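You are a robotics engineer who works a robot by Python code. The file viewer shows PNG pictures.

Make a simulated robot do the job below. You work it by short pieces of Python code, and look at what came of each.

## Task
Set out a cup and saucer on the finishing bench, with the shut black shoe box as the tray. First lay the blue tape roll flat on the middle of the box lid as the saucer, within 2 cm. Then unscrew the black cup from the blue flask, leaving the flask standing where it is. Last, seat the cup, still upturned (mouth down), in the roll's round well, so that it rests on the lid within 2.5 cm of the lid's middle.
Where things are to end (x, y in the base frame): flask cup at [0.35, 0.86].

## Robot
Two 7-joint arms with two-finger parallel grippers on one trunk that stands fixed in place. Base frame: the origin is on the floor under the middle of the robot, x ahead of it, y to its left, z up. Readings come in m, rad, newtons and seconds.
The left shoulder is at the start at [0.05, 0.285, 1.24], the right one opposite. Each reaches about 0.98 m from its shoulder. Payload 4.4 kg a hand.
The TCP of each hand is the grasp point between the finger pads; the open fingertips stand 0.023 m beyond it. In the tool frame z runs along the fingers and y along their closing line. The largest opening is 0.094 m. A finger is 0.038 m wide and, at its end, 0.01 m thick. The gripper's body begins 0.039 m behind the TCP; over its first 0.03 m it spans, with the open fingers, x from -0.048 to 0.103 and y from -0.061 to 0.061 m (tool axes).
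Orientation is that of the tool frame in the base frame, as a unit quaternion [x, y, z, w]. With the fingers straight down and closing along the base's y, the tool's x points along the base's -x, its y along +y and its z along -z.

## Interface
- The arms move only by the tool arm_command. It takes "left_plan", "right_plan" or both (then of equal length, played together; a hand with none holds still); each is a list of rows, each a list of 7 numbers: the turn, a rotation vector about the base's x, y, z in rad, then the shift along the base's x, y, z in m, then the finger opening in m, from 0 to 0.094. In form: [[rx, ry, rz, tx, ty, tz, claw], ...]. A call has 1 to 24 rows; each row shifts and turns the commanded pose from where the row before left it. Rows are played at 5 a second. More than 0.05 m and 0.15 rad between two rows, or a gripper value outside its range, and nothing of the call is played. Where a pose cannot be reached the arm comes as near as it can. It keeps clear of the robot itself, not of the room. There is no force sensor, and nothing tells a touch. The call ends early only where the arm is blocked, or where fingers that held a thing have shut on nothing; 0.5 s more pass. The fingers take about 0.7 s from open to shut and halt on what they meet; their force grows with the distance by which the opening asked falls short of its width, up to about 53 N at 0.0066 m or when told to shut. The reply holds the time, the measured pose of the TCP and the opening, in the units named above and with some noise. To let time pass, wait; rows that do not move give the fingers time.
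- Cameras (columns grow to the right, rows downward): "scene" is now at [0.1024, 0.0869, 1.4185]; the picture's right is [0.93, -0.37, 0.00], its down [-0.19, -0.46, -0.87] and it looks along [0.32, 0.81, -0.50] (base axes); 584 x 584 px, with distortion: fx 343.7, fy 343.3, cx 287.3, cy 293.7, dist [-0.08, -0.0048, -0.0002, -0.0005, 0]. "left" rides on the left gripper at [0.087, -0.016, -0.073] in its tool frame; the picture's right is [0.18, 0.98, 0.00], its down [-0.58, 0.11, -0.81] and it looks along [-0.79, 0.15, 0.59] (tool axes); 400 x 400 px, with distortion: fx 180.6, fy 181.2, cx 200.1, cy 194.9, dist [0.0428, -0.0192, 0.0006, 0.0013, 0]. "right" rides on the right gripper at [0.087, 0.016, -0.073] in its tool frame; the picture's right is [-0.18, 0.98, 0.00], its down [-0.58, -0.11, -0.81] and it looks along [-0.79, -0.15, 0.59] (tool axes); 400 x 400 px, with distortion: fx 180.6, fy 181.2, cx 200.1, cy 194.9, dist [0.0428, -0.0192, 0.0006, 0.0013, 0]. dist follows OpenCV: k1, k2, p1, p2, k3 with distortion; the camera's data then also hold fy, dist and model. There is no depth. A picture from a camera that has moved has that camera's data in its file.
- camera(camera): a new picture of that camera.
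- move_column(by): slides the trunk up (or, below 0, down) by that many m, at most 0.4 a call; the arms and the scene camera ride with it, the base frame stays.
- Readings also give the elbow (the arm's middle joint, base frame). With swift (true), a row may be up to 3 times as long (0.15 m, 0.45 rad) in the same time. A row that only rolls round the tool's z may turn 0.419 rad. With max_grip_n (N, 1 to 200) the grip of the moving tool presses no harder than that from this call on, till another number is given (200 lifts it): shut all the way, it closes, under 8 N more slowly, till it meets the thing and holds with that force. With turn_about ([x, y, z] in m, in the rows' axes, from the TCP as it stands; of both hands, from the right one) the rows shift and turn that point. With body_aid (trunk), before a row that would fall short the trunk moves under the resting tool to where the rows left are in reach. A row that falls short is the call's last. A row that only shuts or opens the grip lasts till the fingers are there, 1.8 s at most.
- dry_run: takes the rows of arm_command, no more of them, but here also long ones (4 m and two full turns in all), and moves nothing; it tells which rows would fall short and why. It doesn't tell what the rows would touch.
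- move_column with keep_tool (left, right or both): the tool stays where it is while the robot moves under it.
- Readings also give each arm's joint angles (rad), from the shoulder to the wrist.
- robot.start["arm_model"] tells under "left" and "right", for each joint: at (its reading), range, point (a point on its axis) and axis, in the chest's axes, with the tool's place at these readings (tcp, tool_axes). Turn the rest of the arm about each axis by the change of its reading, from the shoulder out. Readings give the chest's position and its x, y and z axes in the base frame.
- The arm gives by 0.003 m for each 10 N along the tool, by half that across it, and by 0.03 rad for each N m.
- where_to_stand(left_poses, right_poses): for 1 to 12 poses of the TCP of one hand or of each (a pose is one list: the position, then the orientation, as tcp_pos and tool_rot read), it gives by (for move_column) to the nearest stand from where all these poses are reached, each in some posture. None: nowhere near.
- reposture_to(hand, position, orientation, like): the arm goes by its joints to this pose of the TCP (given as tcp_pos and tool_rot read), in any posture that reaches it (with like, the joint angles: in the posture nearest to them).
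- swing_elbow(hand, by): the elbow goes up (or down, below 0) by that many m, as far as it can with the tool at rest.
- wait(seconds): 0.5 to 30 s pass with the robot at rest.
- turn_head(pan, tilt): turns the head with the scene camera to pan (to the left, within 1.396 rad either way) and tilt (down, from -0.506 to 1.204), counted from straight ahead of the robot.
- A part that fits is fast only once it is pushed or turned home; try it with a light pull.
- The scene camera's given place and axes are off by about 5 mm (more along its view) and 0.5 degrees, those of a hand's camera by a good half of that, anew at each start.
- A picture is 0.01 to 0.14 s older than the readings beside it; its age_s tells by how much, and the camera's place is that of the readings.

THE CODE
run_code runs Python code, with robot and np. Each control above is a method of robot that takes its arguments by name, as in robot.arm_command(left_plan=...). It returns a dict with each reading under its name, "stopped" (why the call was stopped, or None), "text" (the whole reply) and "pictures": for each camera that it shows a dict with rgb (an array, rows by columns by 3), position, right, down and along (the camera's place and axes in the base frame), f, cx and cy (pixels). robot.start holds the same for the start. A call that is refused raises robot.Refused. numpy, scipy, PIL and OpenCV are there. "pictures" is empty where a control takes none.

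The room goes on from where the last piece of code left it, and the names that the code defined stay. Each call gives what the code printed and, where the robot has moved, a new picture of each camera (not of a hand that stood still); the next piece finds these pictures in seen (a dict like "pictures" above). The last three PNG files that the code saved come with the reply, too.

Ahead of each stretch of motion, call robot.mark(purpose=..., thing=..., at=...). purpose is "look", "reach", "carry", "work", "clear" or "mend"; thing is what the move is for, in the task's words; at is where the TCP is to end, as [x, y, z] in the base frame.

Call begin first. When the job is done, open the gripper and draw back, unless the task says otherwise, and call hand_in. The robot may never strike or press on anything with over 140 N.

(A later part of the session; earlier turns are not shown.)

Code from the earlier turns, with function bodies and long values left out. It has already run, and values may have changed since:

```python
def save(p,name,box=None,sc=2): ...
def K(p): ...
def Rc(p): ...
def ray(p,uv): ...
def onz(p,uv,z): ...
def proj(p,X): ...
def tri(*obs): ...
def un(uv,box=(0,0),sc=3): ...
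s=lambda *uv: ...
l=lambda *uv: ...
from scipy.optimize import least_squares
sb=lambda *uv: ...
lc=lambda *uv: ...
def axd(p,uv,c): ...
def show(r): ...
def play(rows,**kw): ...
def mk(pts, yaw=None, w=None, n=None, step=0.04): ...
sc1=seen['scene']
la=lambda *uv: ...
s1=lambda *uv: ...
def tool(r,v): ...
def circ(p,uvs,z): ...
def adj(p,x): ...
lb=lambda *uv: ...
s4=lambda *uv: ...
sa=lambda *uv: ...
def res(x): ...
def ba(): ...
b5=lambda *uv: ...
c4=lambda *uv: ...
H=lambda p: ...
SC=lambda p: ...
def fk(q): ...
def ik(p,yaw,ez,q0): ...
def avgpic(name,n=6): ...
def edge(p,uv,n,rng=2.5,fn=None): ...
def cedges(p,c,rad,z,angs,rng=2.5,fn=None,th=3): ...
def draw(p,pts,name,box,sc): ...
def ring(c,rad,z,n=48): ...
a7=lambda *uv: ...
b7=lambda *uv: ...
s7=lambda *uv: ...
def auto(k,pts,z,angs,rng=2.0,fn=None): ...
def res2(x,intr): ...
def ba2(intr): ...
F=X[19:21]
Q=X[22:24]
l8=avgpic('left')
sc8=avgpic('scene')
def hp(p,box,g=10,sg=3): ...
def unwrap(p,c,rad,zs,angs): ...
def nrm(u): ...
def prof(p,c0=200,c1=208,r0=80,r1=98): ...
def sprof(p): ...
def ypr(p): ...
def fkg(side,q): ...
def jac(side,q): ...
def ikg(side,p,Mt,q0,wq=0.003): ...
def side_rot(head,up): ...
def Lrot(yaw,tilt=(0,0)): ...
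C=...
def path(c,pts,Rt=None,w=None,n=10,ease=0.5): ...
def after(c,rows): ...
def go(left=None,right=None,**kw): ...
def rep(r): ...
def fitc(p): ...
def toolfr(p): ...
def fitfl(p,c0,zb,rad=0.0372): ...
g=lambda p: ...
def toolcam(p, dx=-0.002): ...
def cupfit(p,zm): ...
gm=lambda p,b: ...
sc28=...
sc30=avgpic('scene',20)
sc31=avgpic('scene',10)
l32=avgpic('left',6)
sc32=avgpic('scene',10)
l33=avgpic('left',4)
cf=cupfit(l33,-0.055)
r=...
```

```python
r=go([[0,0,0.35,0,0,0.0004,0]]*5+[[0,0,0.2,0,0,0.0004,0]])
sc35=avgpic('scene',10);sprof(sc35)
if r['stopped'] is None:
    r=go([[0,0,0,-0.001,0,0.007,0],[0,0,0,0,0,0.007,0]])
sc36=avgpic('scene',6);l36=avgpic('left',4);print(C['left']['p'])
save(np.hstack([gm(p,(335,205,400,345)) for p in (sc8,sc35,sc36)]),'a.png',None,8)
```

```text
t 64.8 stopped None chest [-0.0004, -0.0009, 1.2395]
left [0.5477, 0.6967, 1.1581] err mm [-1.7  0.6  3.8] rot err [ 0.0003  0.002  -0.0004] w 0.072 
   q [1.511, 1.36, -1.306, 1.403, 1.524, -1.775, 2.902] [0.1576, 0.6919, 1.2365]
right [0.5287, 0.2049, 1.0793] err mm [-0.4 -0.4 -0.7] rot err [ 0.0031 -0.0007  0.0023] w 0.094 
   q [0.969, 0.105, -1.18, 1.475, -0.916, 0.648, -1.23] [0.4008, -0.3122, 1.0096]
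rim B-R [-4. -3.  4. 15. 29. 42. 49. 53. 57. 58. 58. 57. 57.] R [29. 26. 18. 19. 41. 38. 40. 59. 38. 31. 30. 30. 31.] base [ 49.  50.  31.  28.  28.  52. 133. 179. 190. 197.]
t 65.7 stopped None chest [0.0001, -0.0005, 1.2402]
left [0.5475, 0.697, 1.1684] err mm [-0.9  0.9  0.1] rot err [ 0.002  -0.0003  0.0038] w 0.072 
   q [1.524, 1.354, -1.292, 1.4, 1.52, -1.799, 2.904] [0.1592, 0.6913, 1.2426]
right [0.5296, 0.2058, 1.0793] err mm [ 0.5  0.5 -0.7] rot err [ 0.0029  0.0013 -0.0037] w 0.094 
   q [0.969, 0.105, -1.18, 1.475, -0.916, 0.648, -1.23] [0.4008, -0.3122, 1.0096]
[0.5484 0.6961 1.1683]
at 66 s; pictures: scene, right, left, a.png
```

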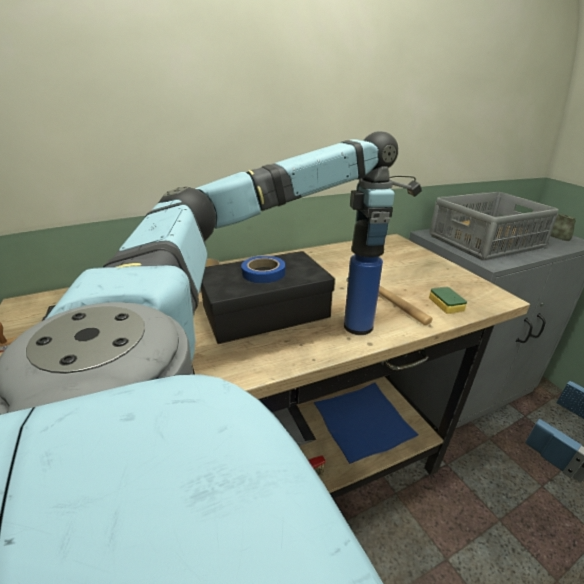

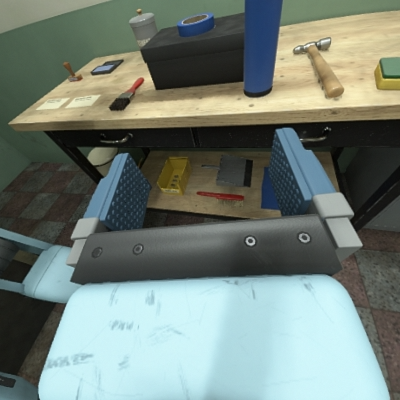

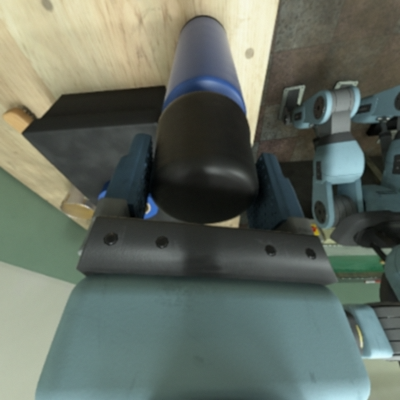

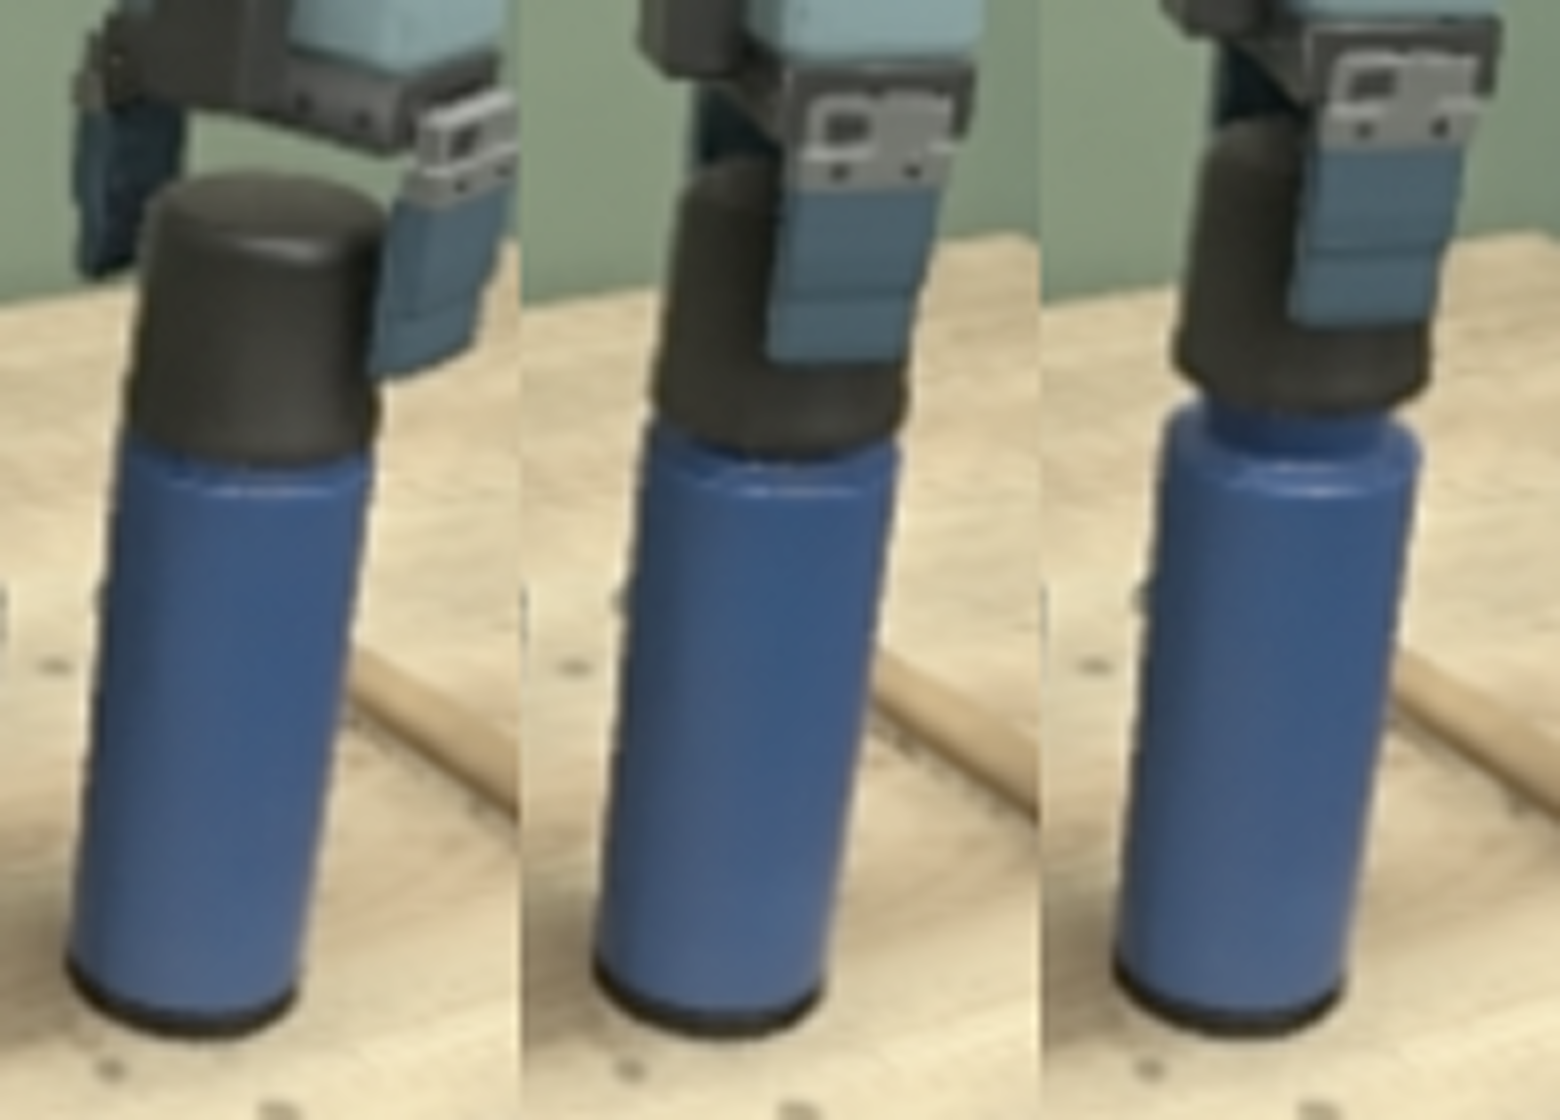

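```python
up=[[0,0,0,-0.0005,0,0.016,0],[0,0,0,0,0,0.021,0],[0,0,0,0,0,0.021,0]]
c1=after(C['left'],up)
rows=up+path(c1,[[0.548,0.696,1.26],[0.42,0.80,1.24],[0.351,0.860,1.21],[0.351,0.860,1.11]],n=13)
print((C['left']['p']+np.cumsum(np.array(rows)[:,3:6],0)).round(3))
d=robot.dry_run(left_plan=rows);print(d['text'])
if d['text'].startswith('every'):
    robot.mark(purpose='carry',thing='black cup',at=[0.351,0.860,1.073])
    r=go(rows)
    l37=avgpic('left',10);sc37=avgpic('scene',10);r37=avgpic('right',4)
    save(gm(l37,(90,20,320,240)),'a.png',None,5);save(gm(sc37,(225,205,305,295)),'b.png',None,12)
```

```text
[[0.548 0.696 1.184]
 [0.548 0.696 1.205]
 [0.548 0.696 1.226]
 [0.54  0.702 1.237]
 [0.525 0.715 1.241]
 [0.506 0.73  1.242]
 [0.485 0.748 1.24 ]
 [0.462 0.766 1.236]
 [0.439 0.786 1.229]
 [0.416 0.805 1.219]
 [0.395 0.823 1.205]
 [0.376 0.838 1.188]
 [0.363 0.85  1.167]
 [0.355 0.857 1.145]
 [0.352 0.859 1.125]
 [0.351 0.86  1.11 ]]
every row is in reach
t 69.3 stopped None chest [0.0, -0.0006, 1.2397]
left [0.3511, 0.86, 1.1098] err mm [ 0.1  0.  -0.2] rot err [0.0003 0.002  0.0018] w 0.072 
   q [1.504, 1.773, -1.445, 1.41, 1.574, -1.634, 2.505] [-0.0124, 0.6993, 1.2495]
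right [0.5294, 0.2058, 1.0793] err mm [ 0.3  0.5 -0.7] rot err [ 0.004   0.0005 -0.0008] w 0.094 
   q [0.969, 0.105, -1.18, 1.475, -0.916, 0.648, -1.229] [0.4008, -0.3122, 1.0096]
at 69 s; pictures: scene, left, a.png, b.png
```

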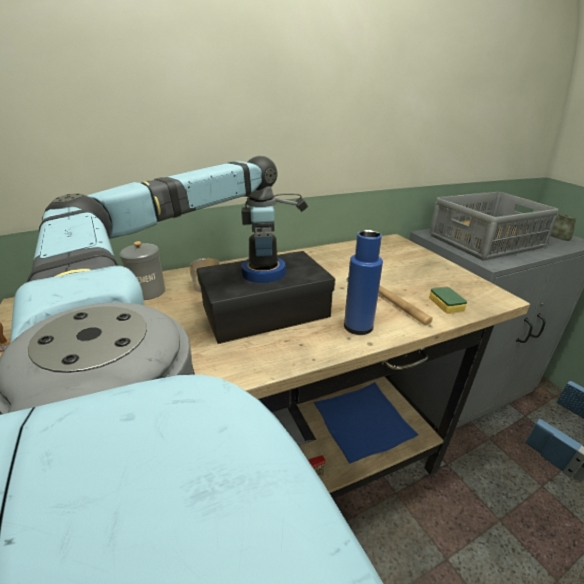

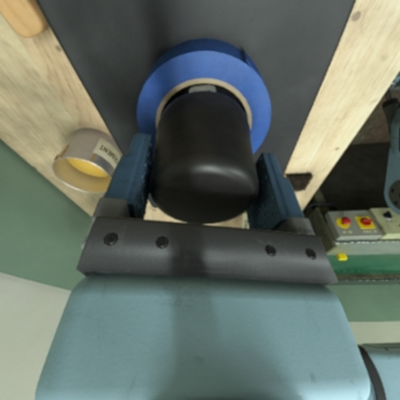

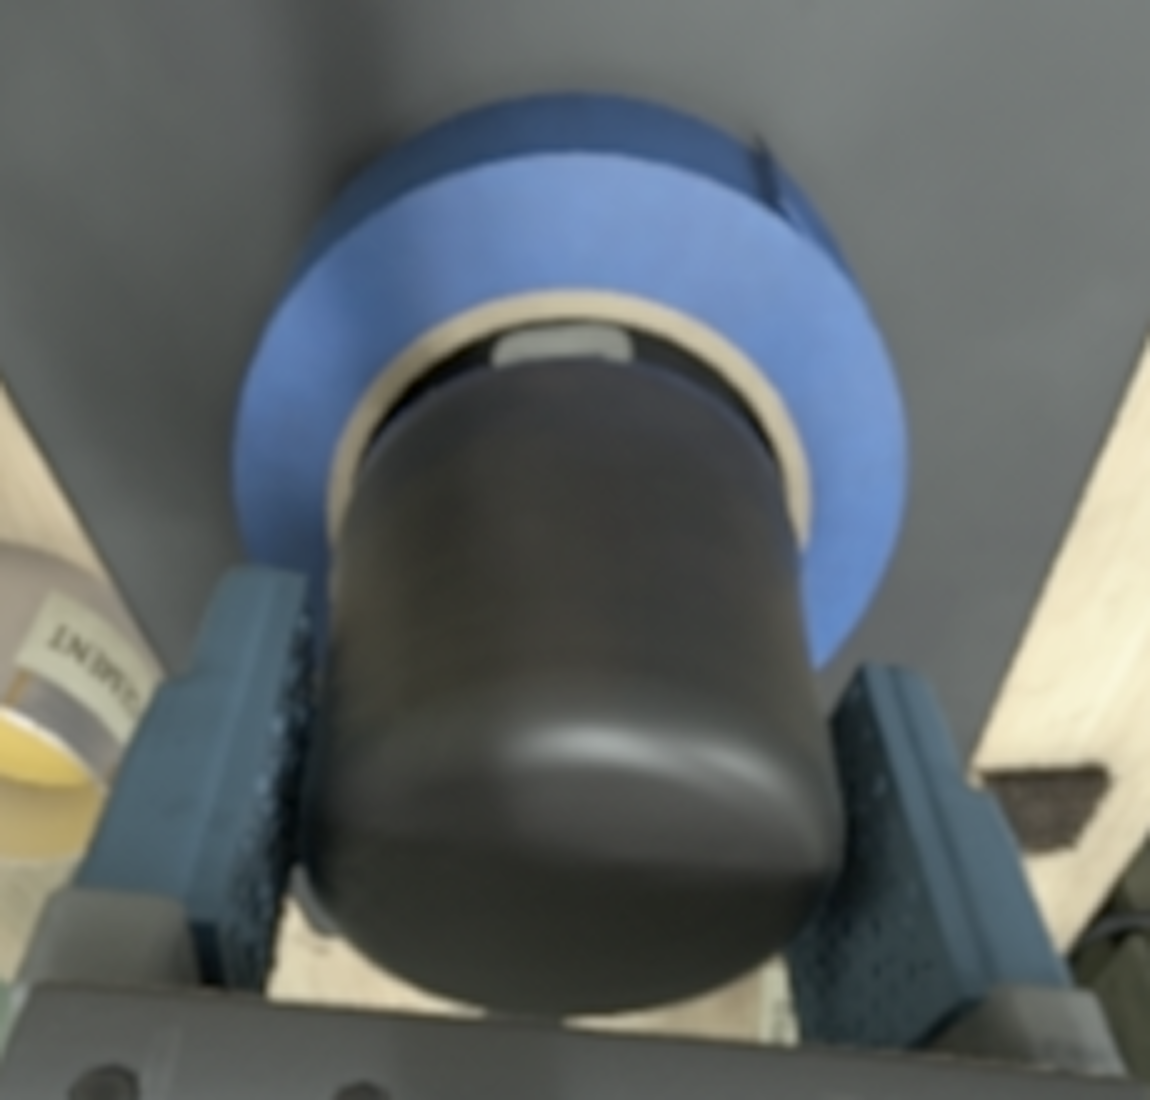

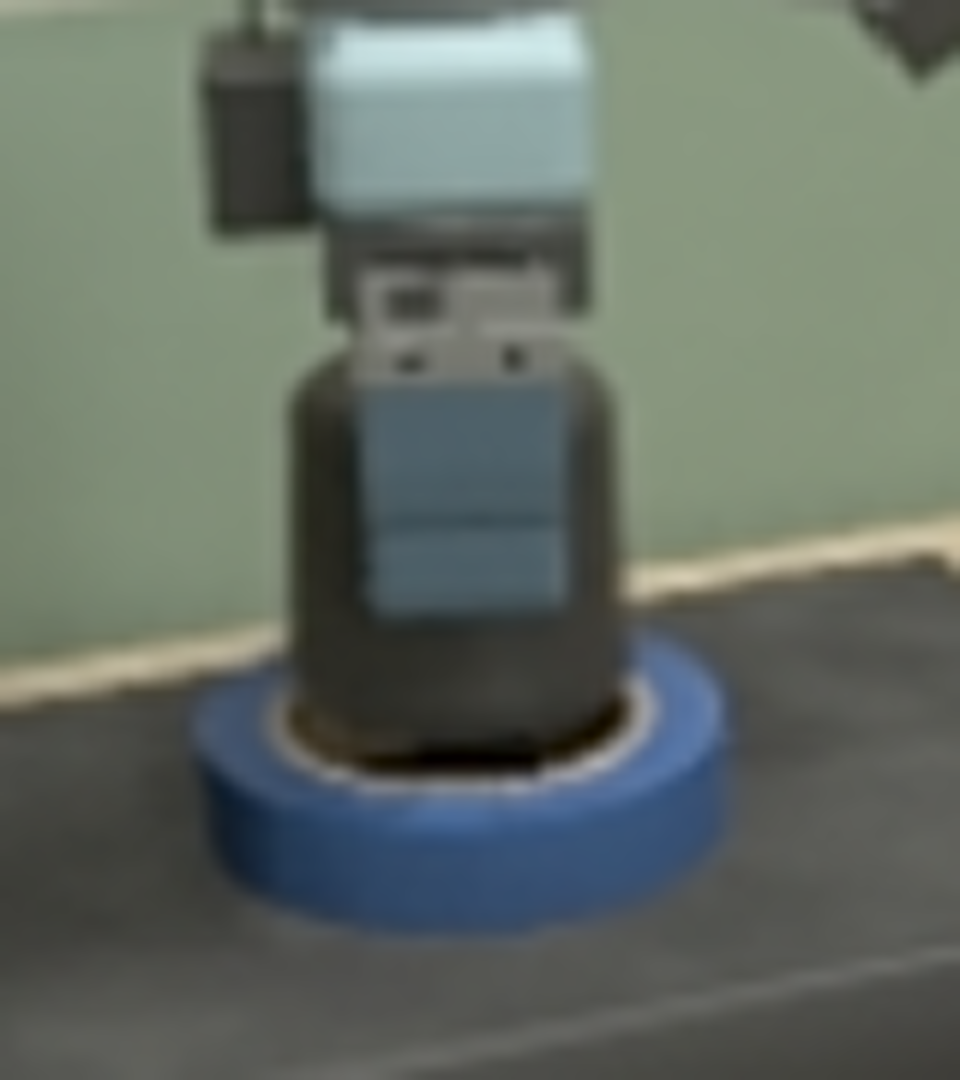

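```python
def rollfit(p,z0):
    tc=toolcam(p);c=np.zeros(2);z=z0
    for rng in (3,1.8):
        eo=cedges(tc,c,0.056,z,np.arange(100,300,8),rng,fn=lambda pr:pr[2])
        em=cedges(tc,c,0.0405,z,np.arange(125,262,8),1.8,fn=lambda pr:pr[2]-pr[0])
        f=least_squares(lambda x:np.r_[[np.linalg.norm(onz(tc,uv,x[2])[:2]-x[:2])-0.056 for uv in eo],[np.linalg.norm(onz(tc,uv,x[2])[:2]-x[:2])-x[3] for uv in em]],[*c,z,0.0405],loss='soft_l1',f_scale=0.0003);c=f.x[:2];z=f.x[2]
    ei=cedges(tc,c,0.038,z,np.arange(135,250,8),1.5)
    print('roll mm',(f.x*1000).round(1),'rms',f.fun.std().round(5),'inner',np.median([np.linalg.norm(onz(tc,uv,z)[:2]-c) for uv in ei]).round(4))
    return c,z,eo+em+ei
c,z,e=rollfit(l37,1.0429-1.11)
tc=toolcam(l37);print('cup',cupfit(l33,-0.055)[0])
em=cedges(tc,np.array([-0.0008,0]),0.0368,-0.055,np.arange(130,255,6),2.0,th=1)
for zm in (-0.053,-0.055,-0.057):
    Pm=np.array([onz(tc,uv,zm)[:2] for uv in em]);f=least_squares(lambda x:np.linalg.norm(Pm-x[:2],axis=1)-0.0368,[0,0],loss='soft_l1',f_scale=0.0003);print(zm,(f.x*1000).round(1),f.fun.std().round(5))
draw({**l37,'rgb':gm(l37,(0,0,400,400))},e+em,'a.png',(120,30,290,170),7)
# scene: cup sides against roll sides
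ps=SC(sc37);ac=np.arctan2(*(ps['position'][:2]-Q)[::-1]);tv=np.array([-np.sin(ac),np.cos(ac)])
def lat(p,rad,z,fn=None):
    o=[]
    for sg in (-1,1):
        u=proj(p,[[*(Q+sg*rad*tv),z]])[0];uv,g_,t=edge(p,u,[1,0],1.8,fn);o.append(sg*axd(p,uv,Q)[0])
    return np.round([1000*np.mean(o),1000*(o[1]-o[0])],1)
print([lat(ps,0.035,z) for z in (1.075,1.085,1.095)],[lat(ps,0.056,z,lambda pr:pr[2]-pr[0]) for z in (1.026,1.032,1.038)],tv)
```

```text
roll mm [  1.1   0.8 -65.9  41.1] rms 0.00015 inner 0.0376
cup [-0.8  0.1]
-0.053 [-1.2 -0.3] 0.00056
-0.055 [-0.4 -0.3] 0.00067
-0.057 [ 0.4 -0.2] 0.00079
[array([-0.2, 70.9]), array([-0.4, 69.7]), array([-0.3, 68.9])] [array([  0.4, 111. ]), array([ -0.1, 111.5]), array([ -0.5, 112.2])] [ 0.95254772 -0.30438931]
at 69 s; pictures: a.png
```

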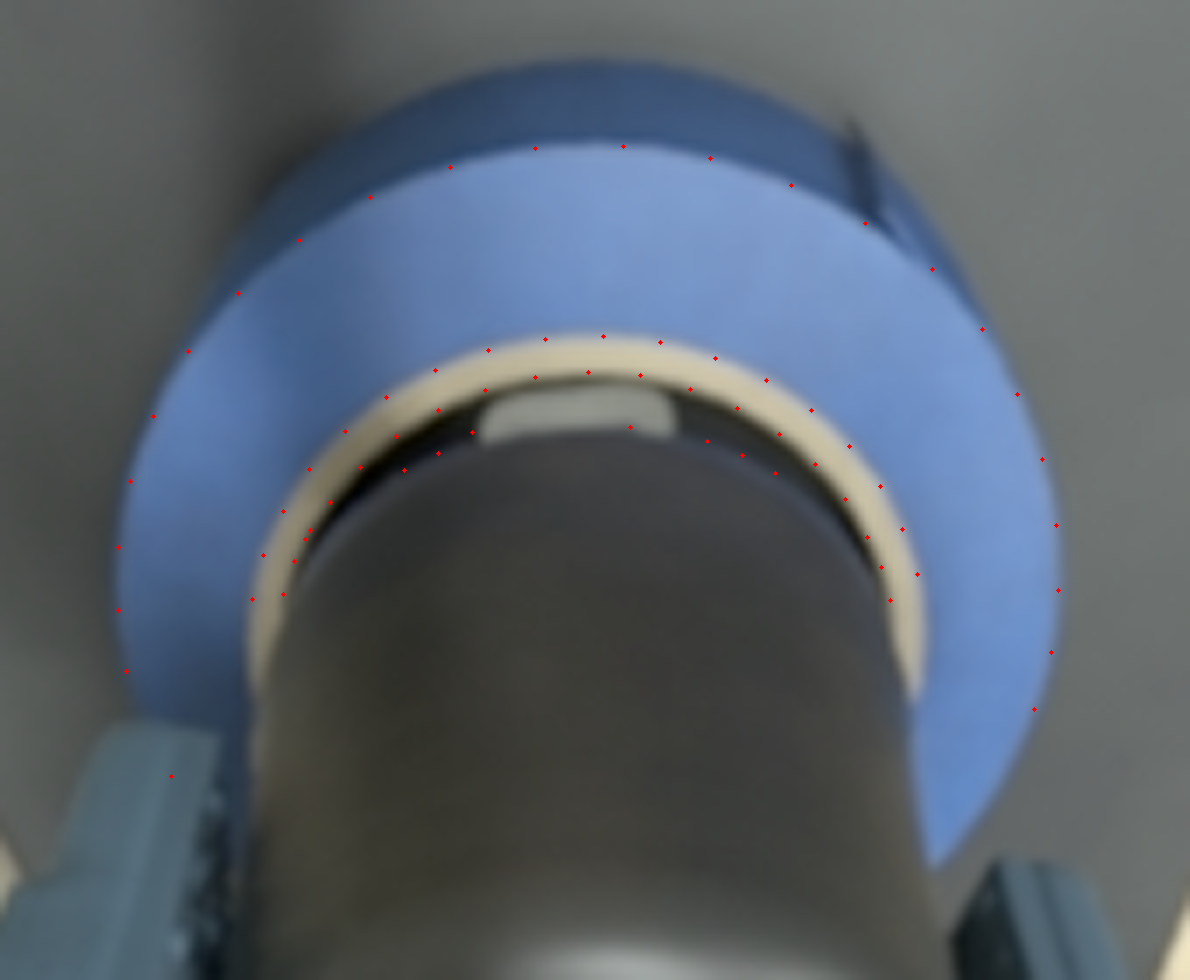

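```python
r=go([[0,0,0,-0.0008,-0.0005,-0.005,0],[0,0,0,0,0,-0.004,0]])
l38=avgpic('left',10);sc38=avgpic('scene',10)
c,z,e=rollfit(l38,-0.057)
ps=SC(sc38);print([lat(ps,0.035,z) for z in (1.066,1.076,1.086)],[lat(ps,0.056,z,lambda pr:pr[2]-pr[0]) for z in (1.026,1.032,1.038)])
save(gm(l38,(120,30,290,170)),'a.png',None,7);save(gm(sc38,(225,205,305,295)),'b.png',None,12)
```

```text
t 70.0 stopped None chest [0.0001, -0.0006, 1.2397]
left [0.3499, 0.8589, 1.1007] err mm [-0.3 -0.6 -0.3] rot err [-0.0017  0.0023  0.0018] w 0.072 
   q [1.496, 1.777, -1.459, 1.415, 1.581, -1.611, 2.506] [-0.0143, 0.6999, 1.2482]
right [0.5296, 0.2057, 1.0792] err mm [ 0.5  0.4 -0.8] rot err [0.0029 0.0013 0.0003] w 0.094 
   q [0.969, 0.105, -1.18, 1.475, -0.916, 0.648, -1.229] [0.4008, -0.3122, 1.0096]
roll mm [  0.7  -0.4 -57.4  41.1] rms 9e-05 inner 0.0378
[array([-1.3, 69.9]), array([-0.8, 69.9]), array([-0.6, 68.7])] [array([  0.4, 110.4]), array([ -0.1, 111.5]), array([ -0.5, 112.2])]
at 70 s; pictures: scene, left, a.png, b.png
```

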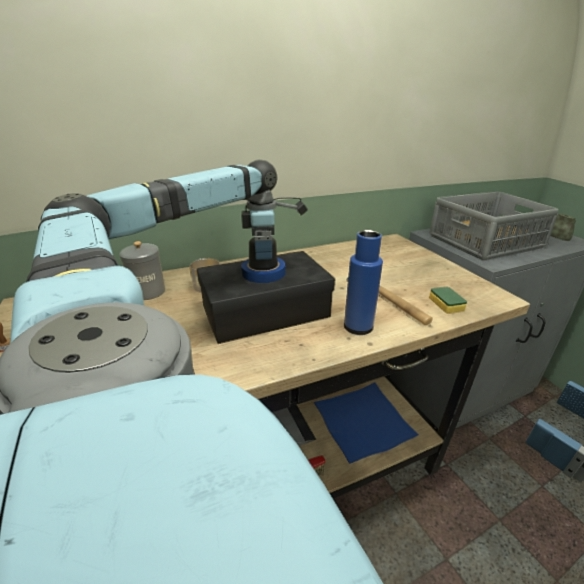

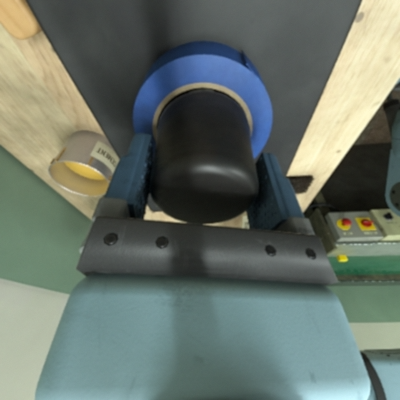

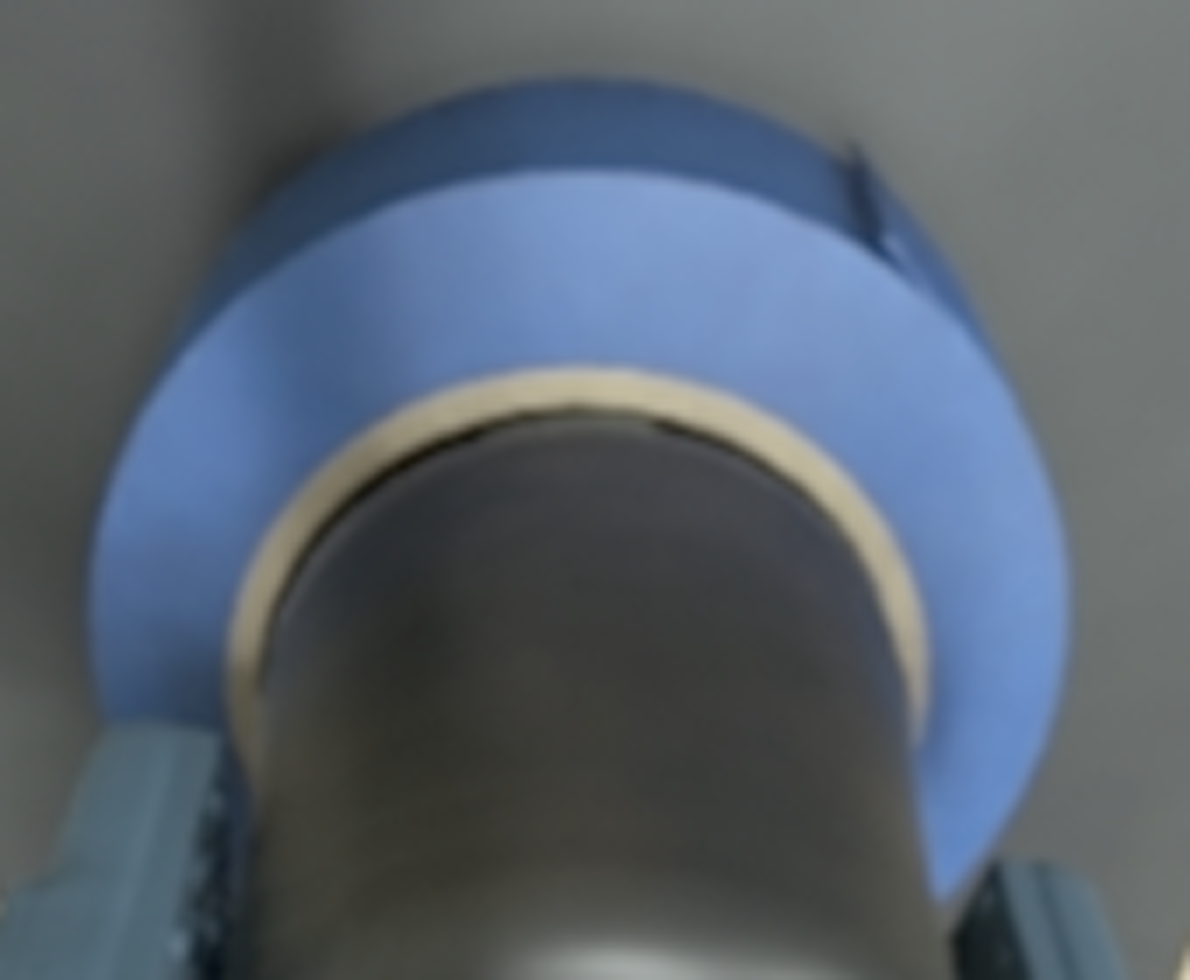

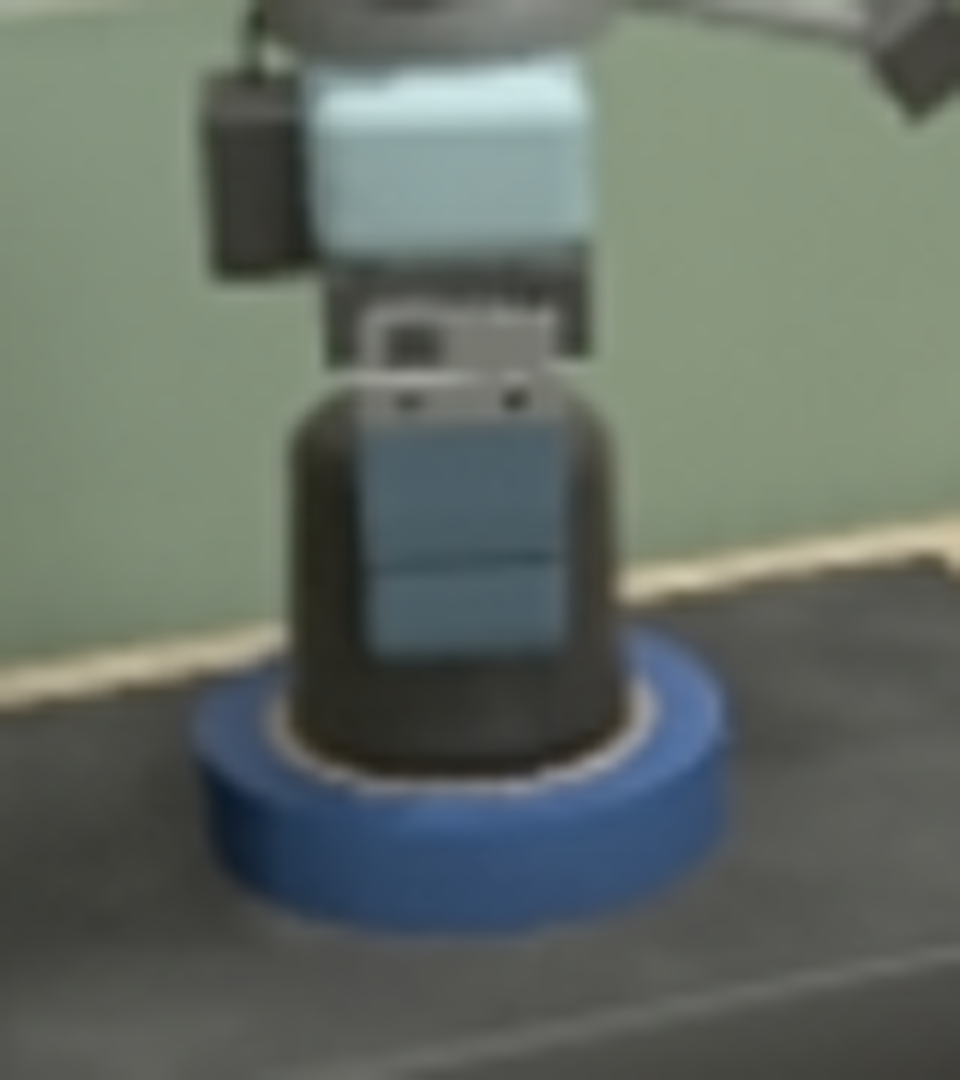

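```python
r=go([[0,0,0,0.0001,0.0003,-0.003,0],[0,0,0,0,0,-0.004,0]])
l39=avgpic('left',6);sc39=avgpic('scene',6)
c,z,e=rollfit(l39,-0.0515)
save(gm(l39,(120,30,290,170)),'a.png',None,7);save(gm(sc39,(225,205,305,295)),'b.png',None,12)
```

```text
t 70.8 stopped None chest [0.0, -0.0006, 1.2397]
left [0.3501, 0.8605, 1.0936] err mm [-0.2  0.7 -0.4] rot err [-0.     -0.      0.0018] w 0.072 
   q [1.487, 1.778, -1.473, 1.415, 1.585, -1.59, 2.505] [-0.0143, 0.6999, 1.2482]
right [0.5295, 0.2057, 1.0792] err mm [ 0.4  0.4 -0.8] rot err [0.0049 0.0016 0.0023] w 0.094 
   q [0.969, 0.105, -1.18, 1.475, -0.916, 0.648, -1.229] [0.3977, -0.3121, 1.0095]
roll mm [  0.7   0.2 -49.9  41.1] rms 0.00011 inner 0.0377
at 71 s; pictures: scene, left, a.png, b.png
```

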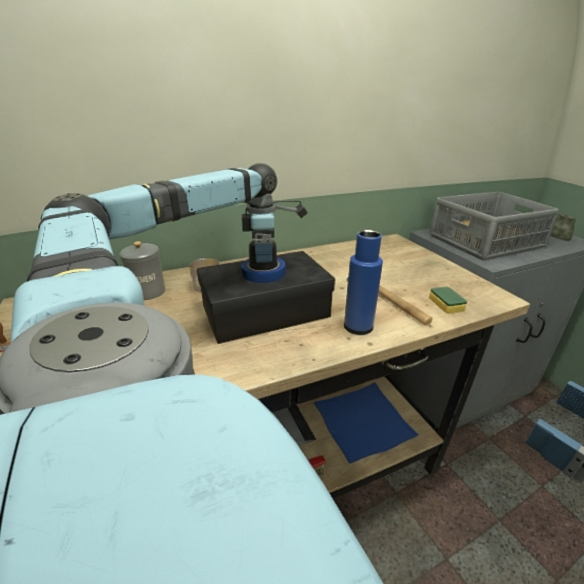

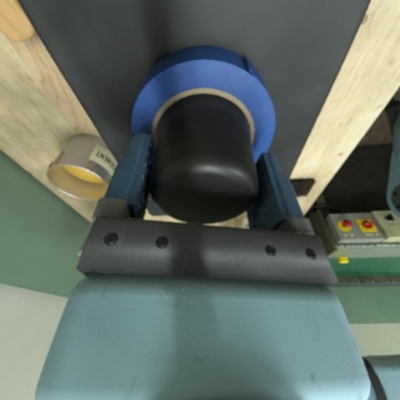

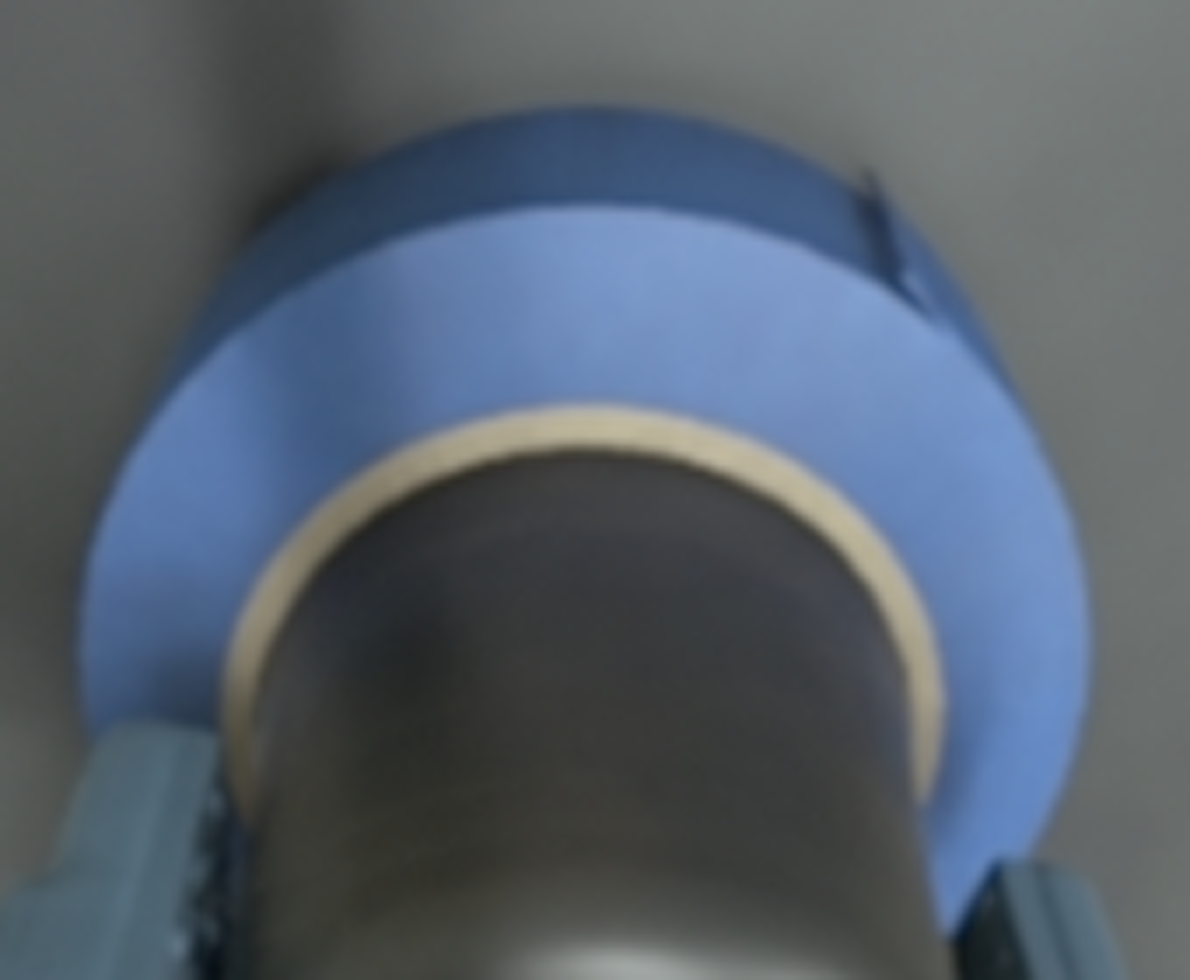

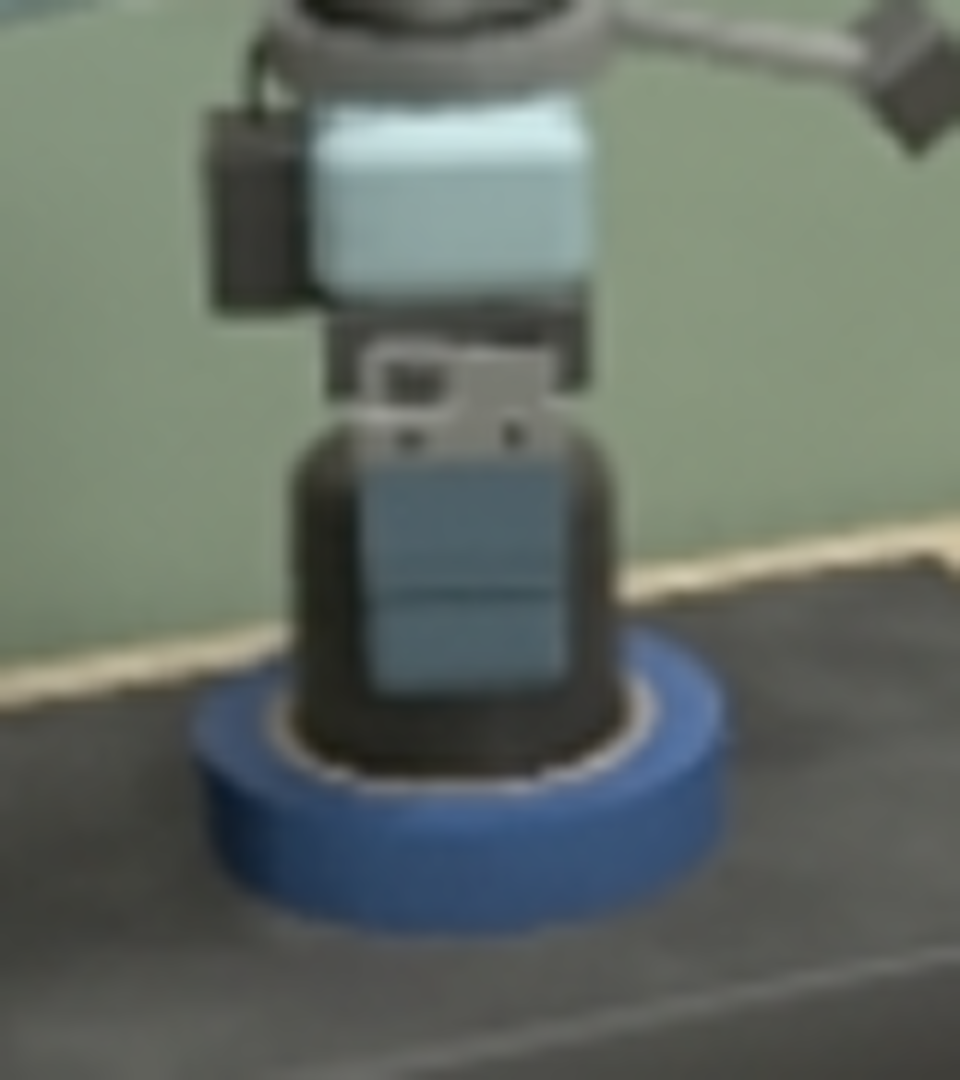

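```python
r=go([[0,0,0,0,0,-0.009,0],[0,0,0,0,0,-0.009,0],[0,0,0,0,0,-0.006,0]])
l40=avgpic('left',6);sc40=avgpic('scene',6)
c,z,e=rollfit(l40,-0.029)
save(gm(l40,(100,40,310,230)),'a.png',None,6);save(gm(sc40,(225,205,305,295)),'b.png',None,12)
```

```text
t 71.8 stopped None chest [-0.0017, -0.0007, 1.2396]
left [0.3498, 0.8587, 1.0745] err mm [-0.5 -1.1  4.5] rot err [0.0003 0.002  0.0018] w 0.072 
   q [1.464, 1.777, -1.506, 1.415, 1.599, -1.538, 2.506] [-0.0134, 0.6984, 1.246]
right [0.5293, 0.2051, 1.0794] err mm [ 0.2 -0.2 -0.6] rot err [ 0.0049  0.0016 -0.0017] w 0.094 
   q [0.969, 0.105, -1.18, 1.475, -0.916, 0.648, -1.229] [0.4005, -0.3098, 1.0085]
roll mm [  0.8  -0.9 -30.2  41.1] rms 0.00026 inner 0.0378
at 72 s; pictures: scene, right, left, a.png, b.png
```

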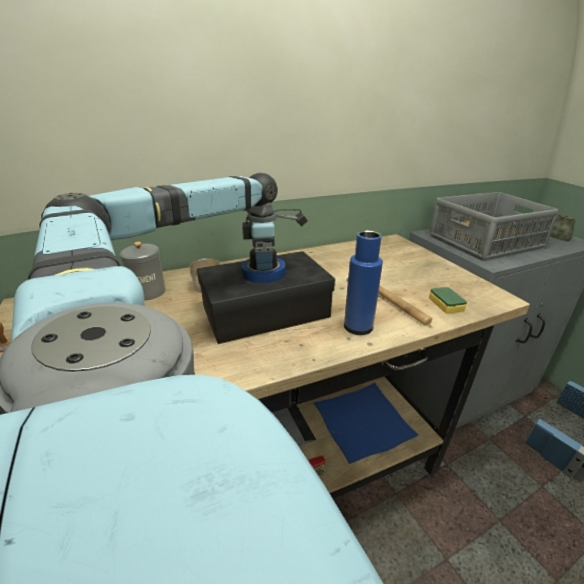

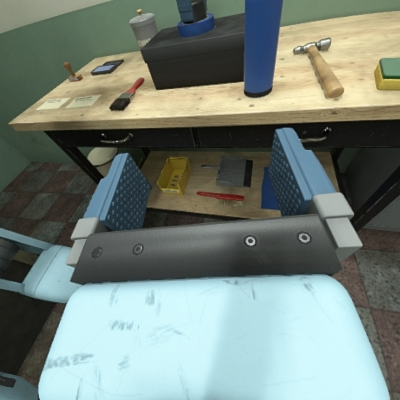

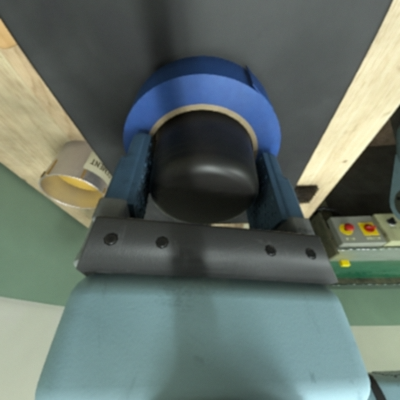

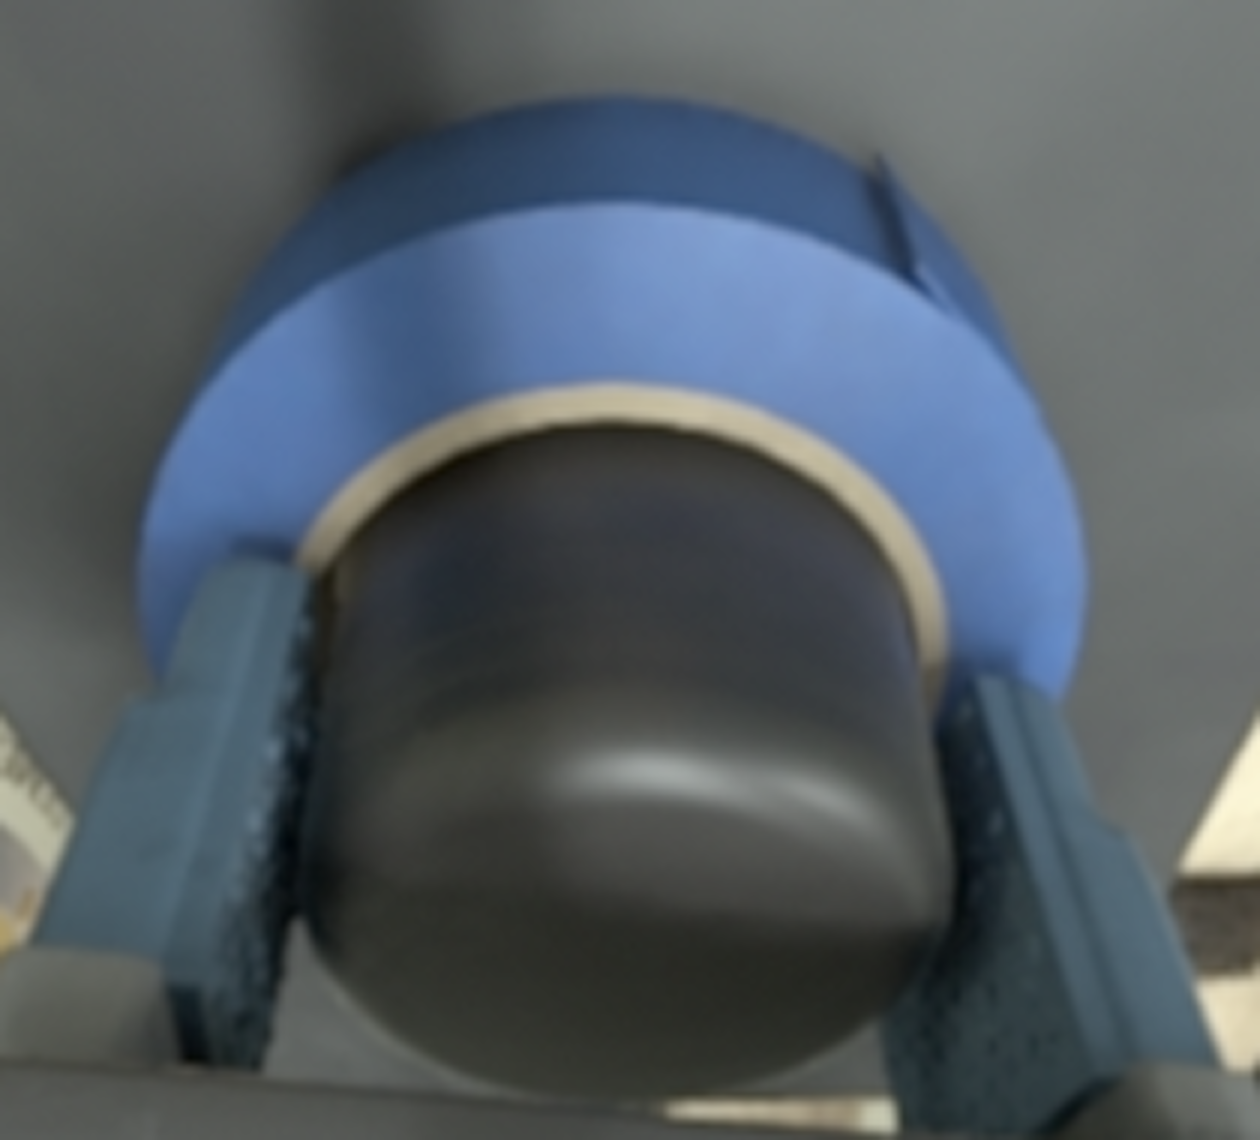

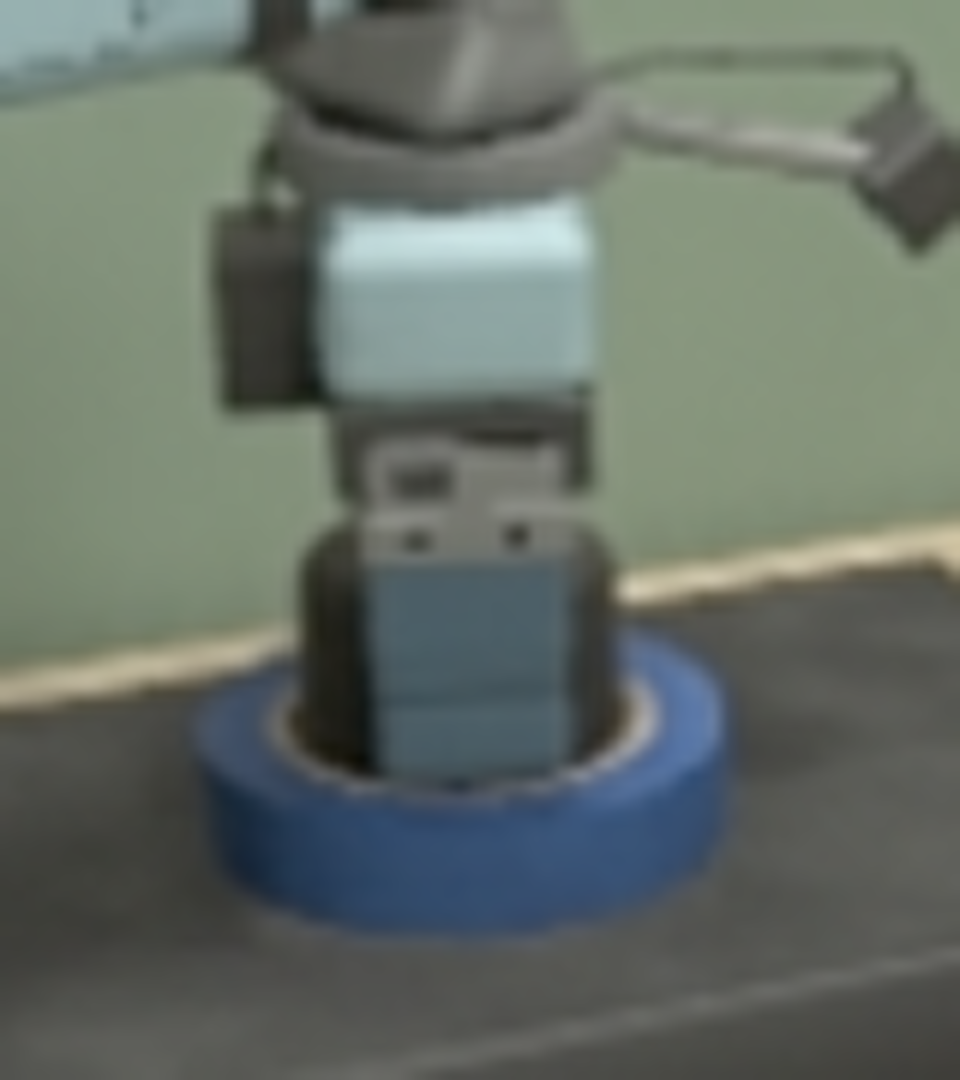

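```python
robot.mark(purpose='clear',thing='black cup',at=[0.35,0.85,1.21])
r=go([[0,0,0,0,0,0.003,0.094],[0,0,0,0,0,0,0.094]])
if r['left_gripper_width']>0.088:
    r=go(path(C['left'],[[0.3503,0.86,1.16],[0.35,0.85,1.21]],n=6))
l41=avgpic('left',6);sc41=avgpic('scene',30);r41=avgpic('right',4)
Pf=np.r_[ring(Q,.056,1.0429),ring(Q,.033,1.0179+0.060),ring(F,.0372,.8997)]
draw({**sc41,'rgb':gm(sc41,(0,0,584,584))},proj(SC(sc41),Pf),'a.png',(185,205,410,350),6)
draw({**l41,'rgb':gm(l41,(0,0,400,400))},proj(H(l41),Pf[:96]),'b.png',(0,0,400,260),3)
save(np.vstack([gm(p,(110,215,540,400)) for p in (sc1,sc41)]),'c.png',None,3)
```

```text
t 72.8 stopped None chest [0.0006, -0.0003, 1.2398]
left [0.3501, 0.8587, 1.0739] err mm [-0.2 -1.1  0.9] rot err [0.0003 0.002  0.0018] w 0.0939 
   q [1.464, 1.778, -1.503, 1.417, 1.597, -1.539, 2.506] [-0.0134, 0.6984, 1.246]
right [0.5291, 0.2052, 1.0783] err mm [ 0.  -0.1 -1.7] rot err [0.0029 0.0013 0.0003] w 0.094 
   q [0.969, 0.105, -1.18, 1.475, -0.916, 0.648, -1.229] [0.4005, -0.3098, 1.0085]
t 74.5 stopped None chest [0.0008, 0.001, 1.2407]
left [0.35, 0.8495, 1.2124] err mm [ 0.  -0.5  2.4] rot err [-0.     -0.      0.0018] w 0.0939 
   q [1.587, 1.735, -1.255, 1.401, 1.51, -1.897, 2.524] [-0.0002, 0.7056, 1.2466]
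right [0.5291, 0.2051, 1.0783] err mm [ 0.  -0.2 -1.7] rot err [ 0.0049  0.0016 -0.0017] w 0.094 
   q [0.967, 0.105, -1.18, 1.473, -0.916, 0.649, -1.232] [0.4005, -0.3098, 1.0085]
at 74 s; pictures: scene, right, left, a.png, b.png, c.png
```

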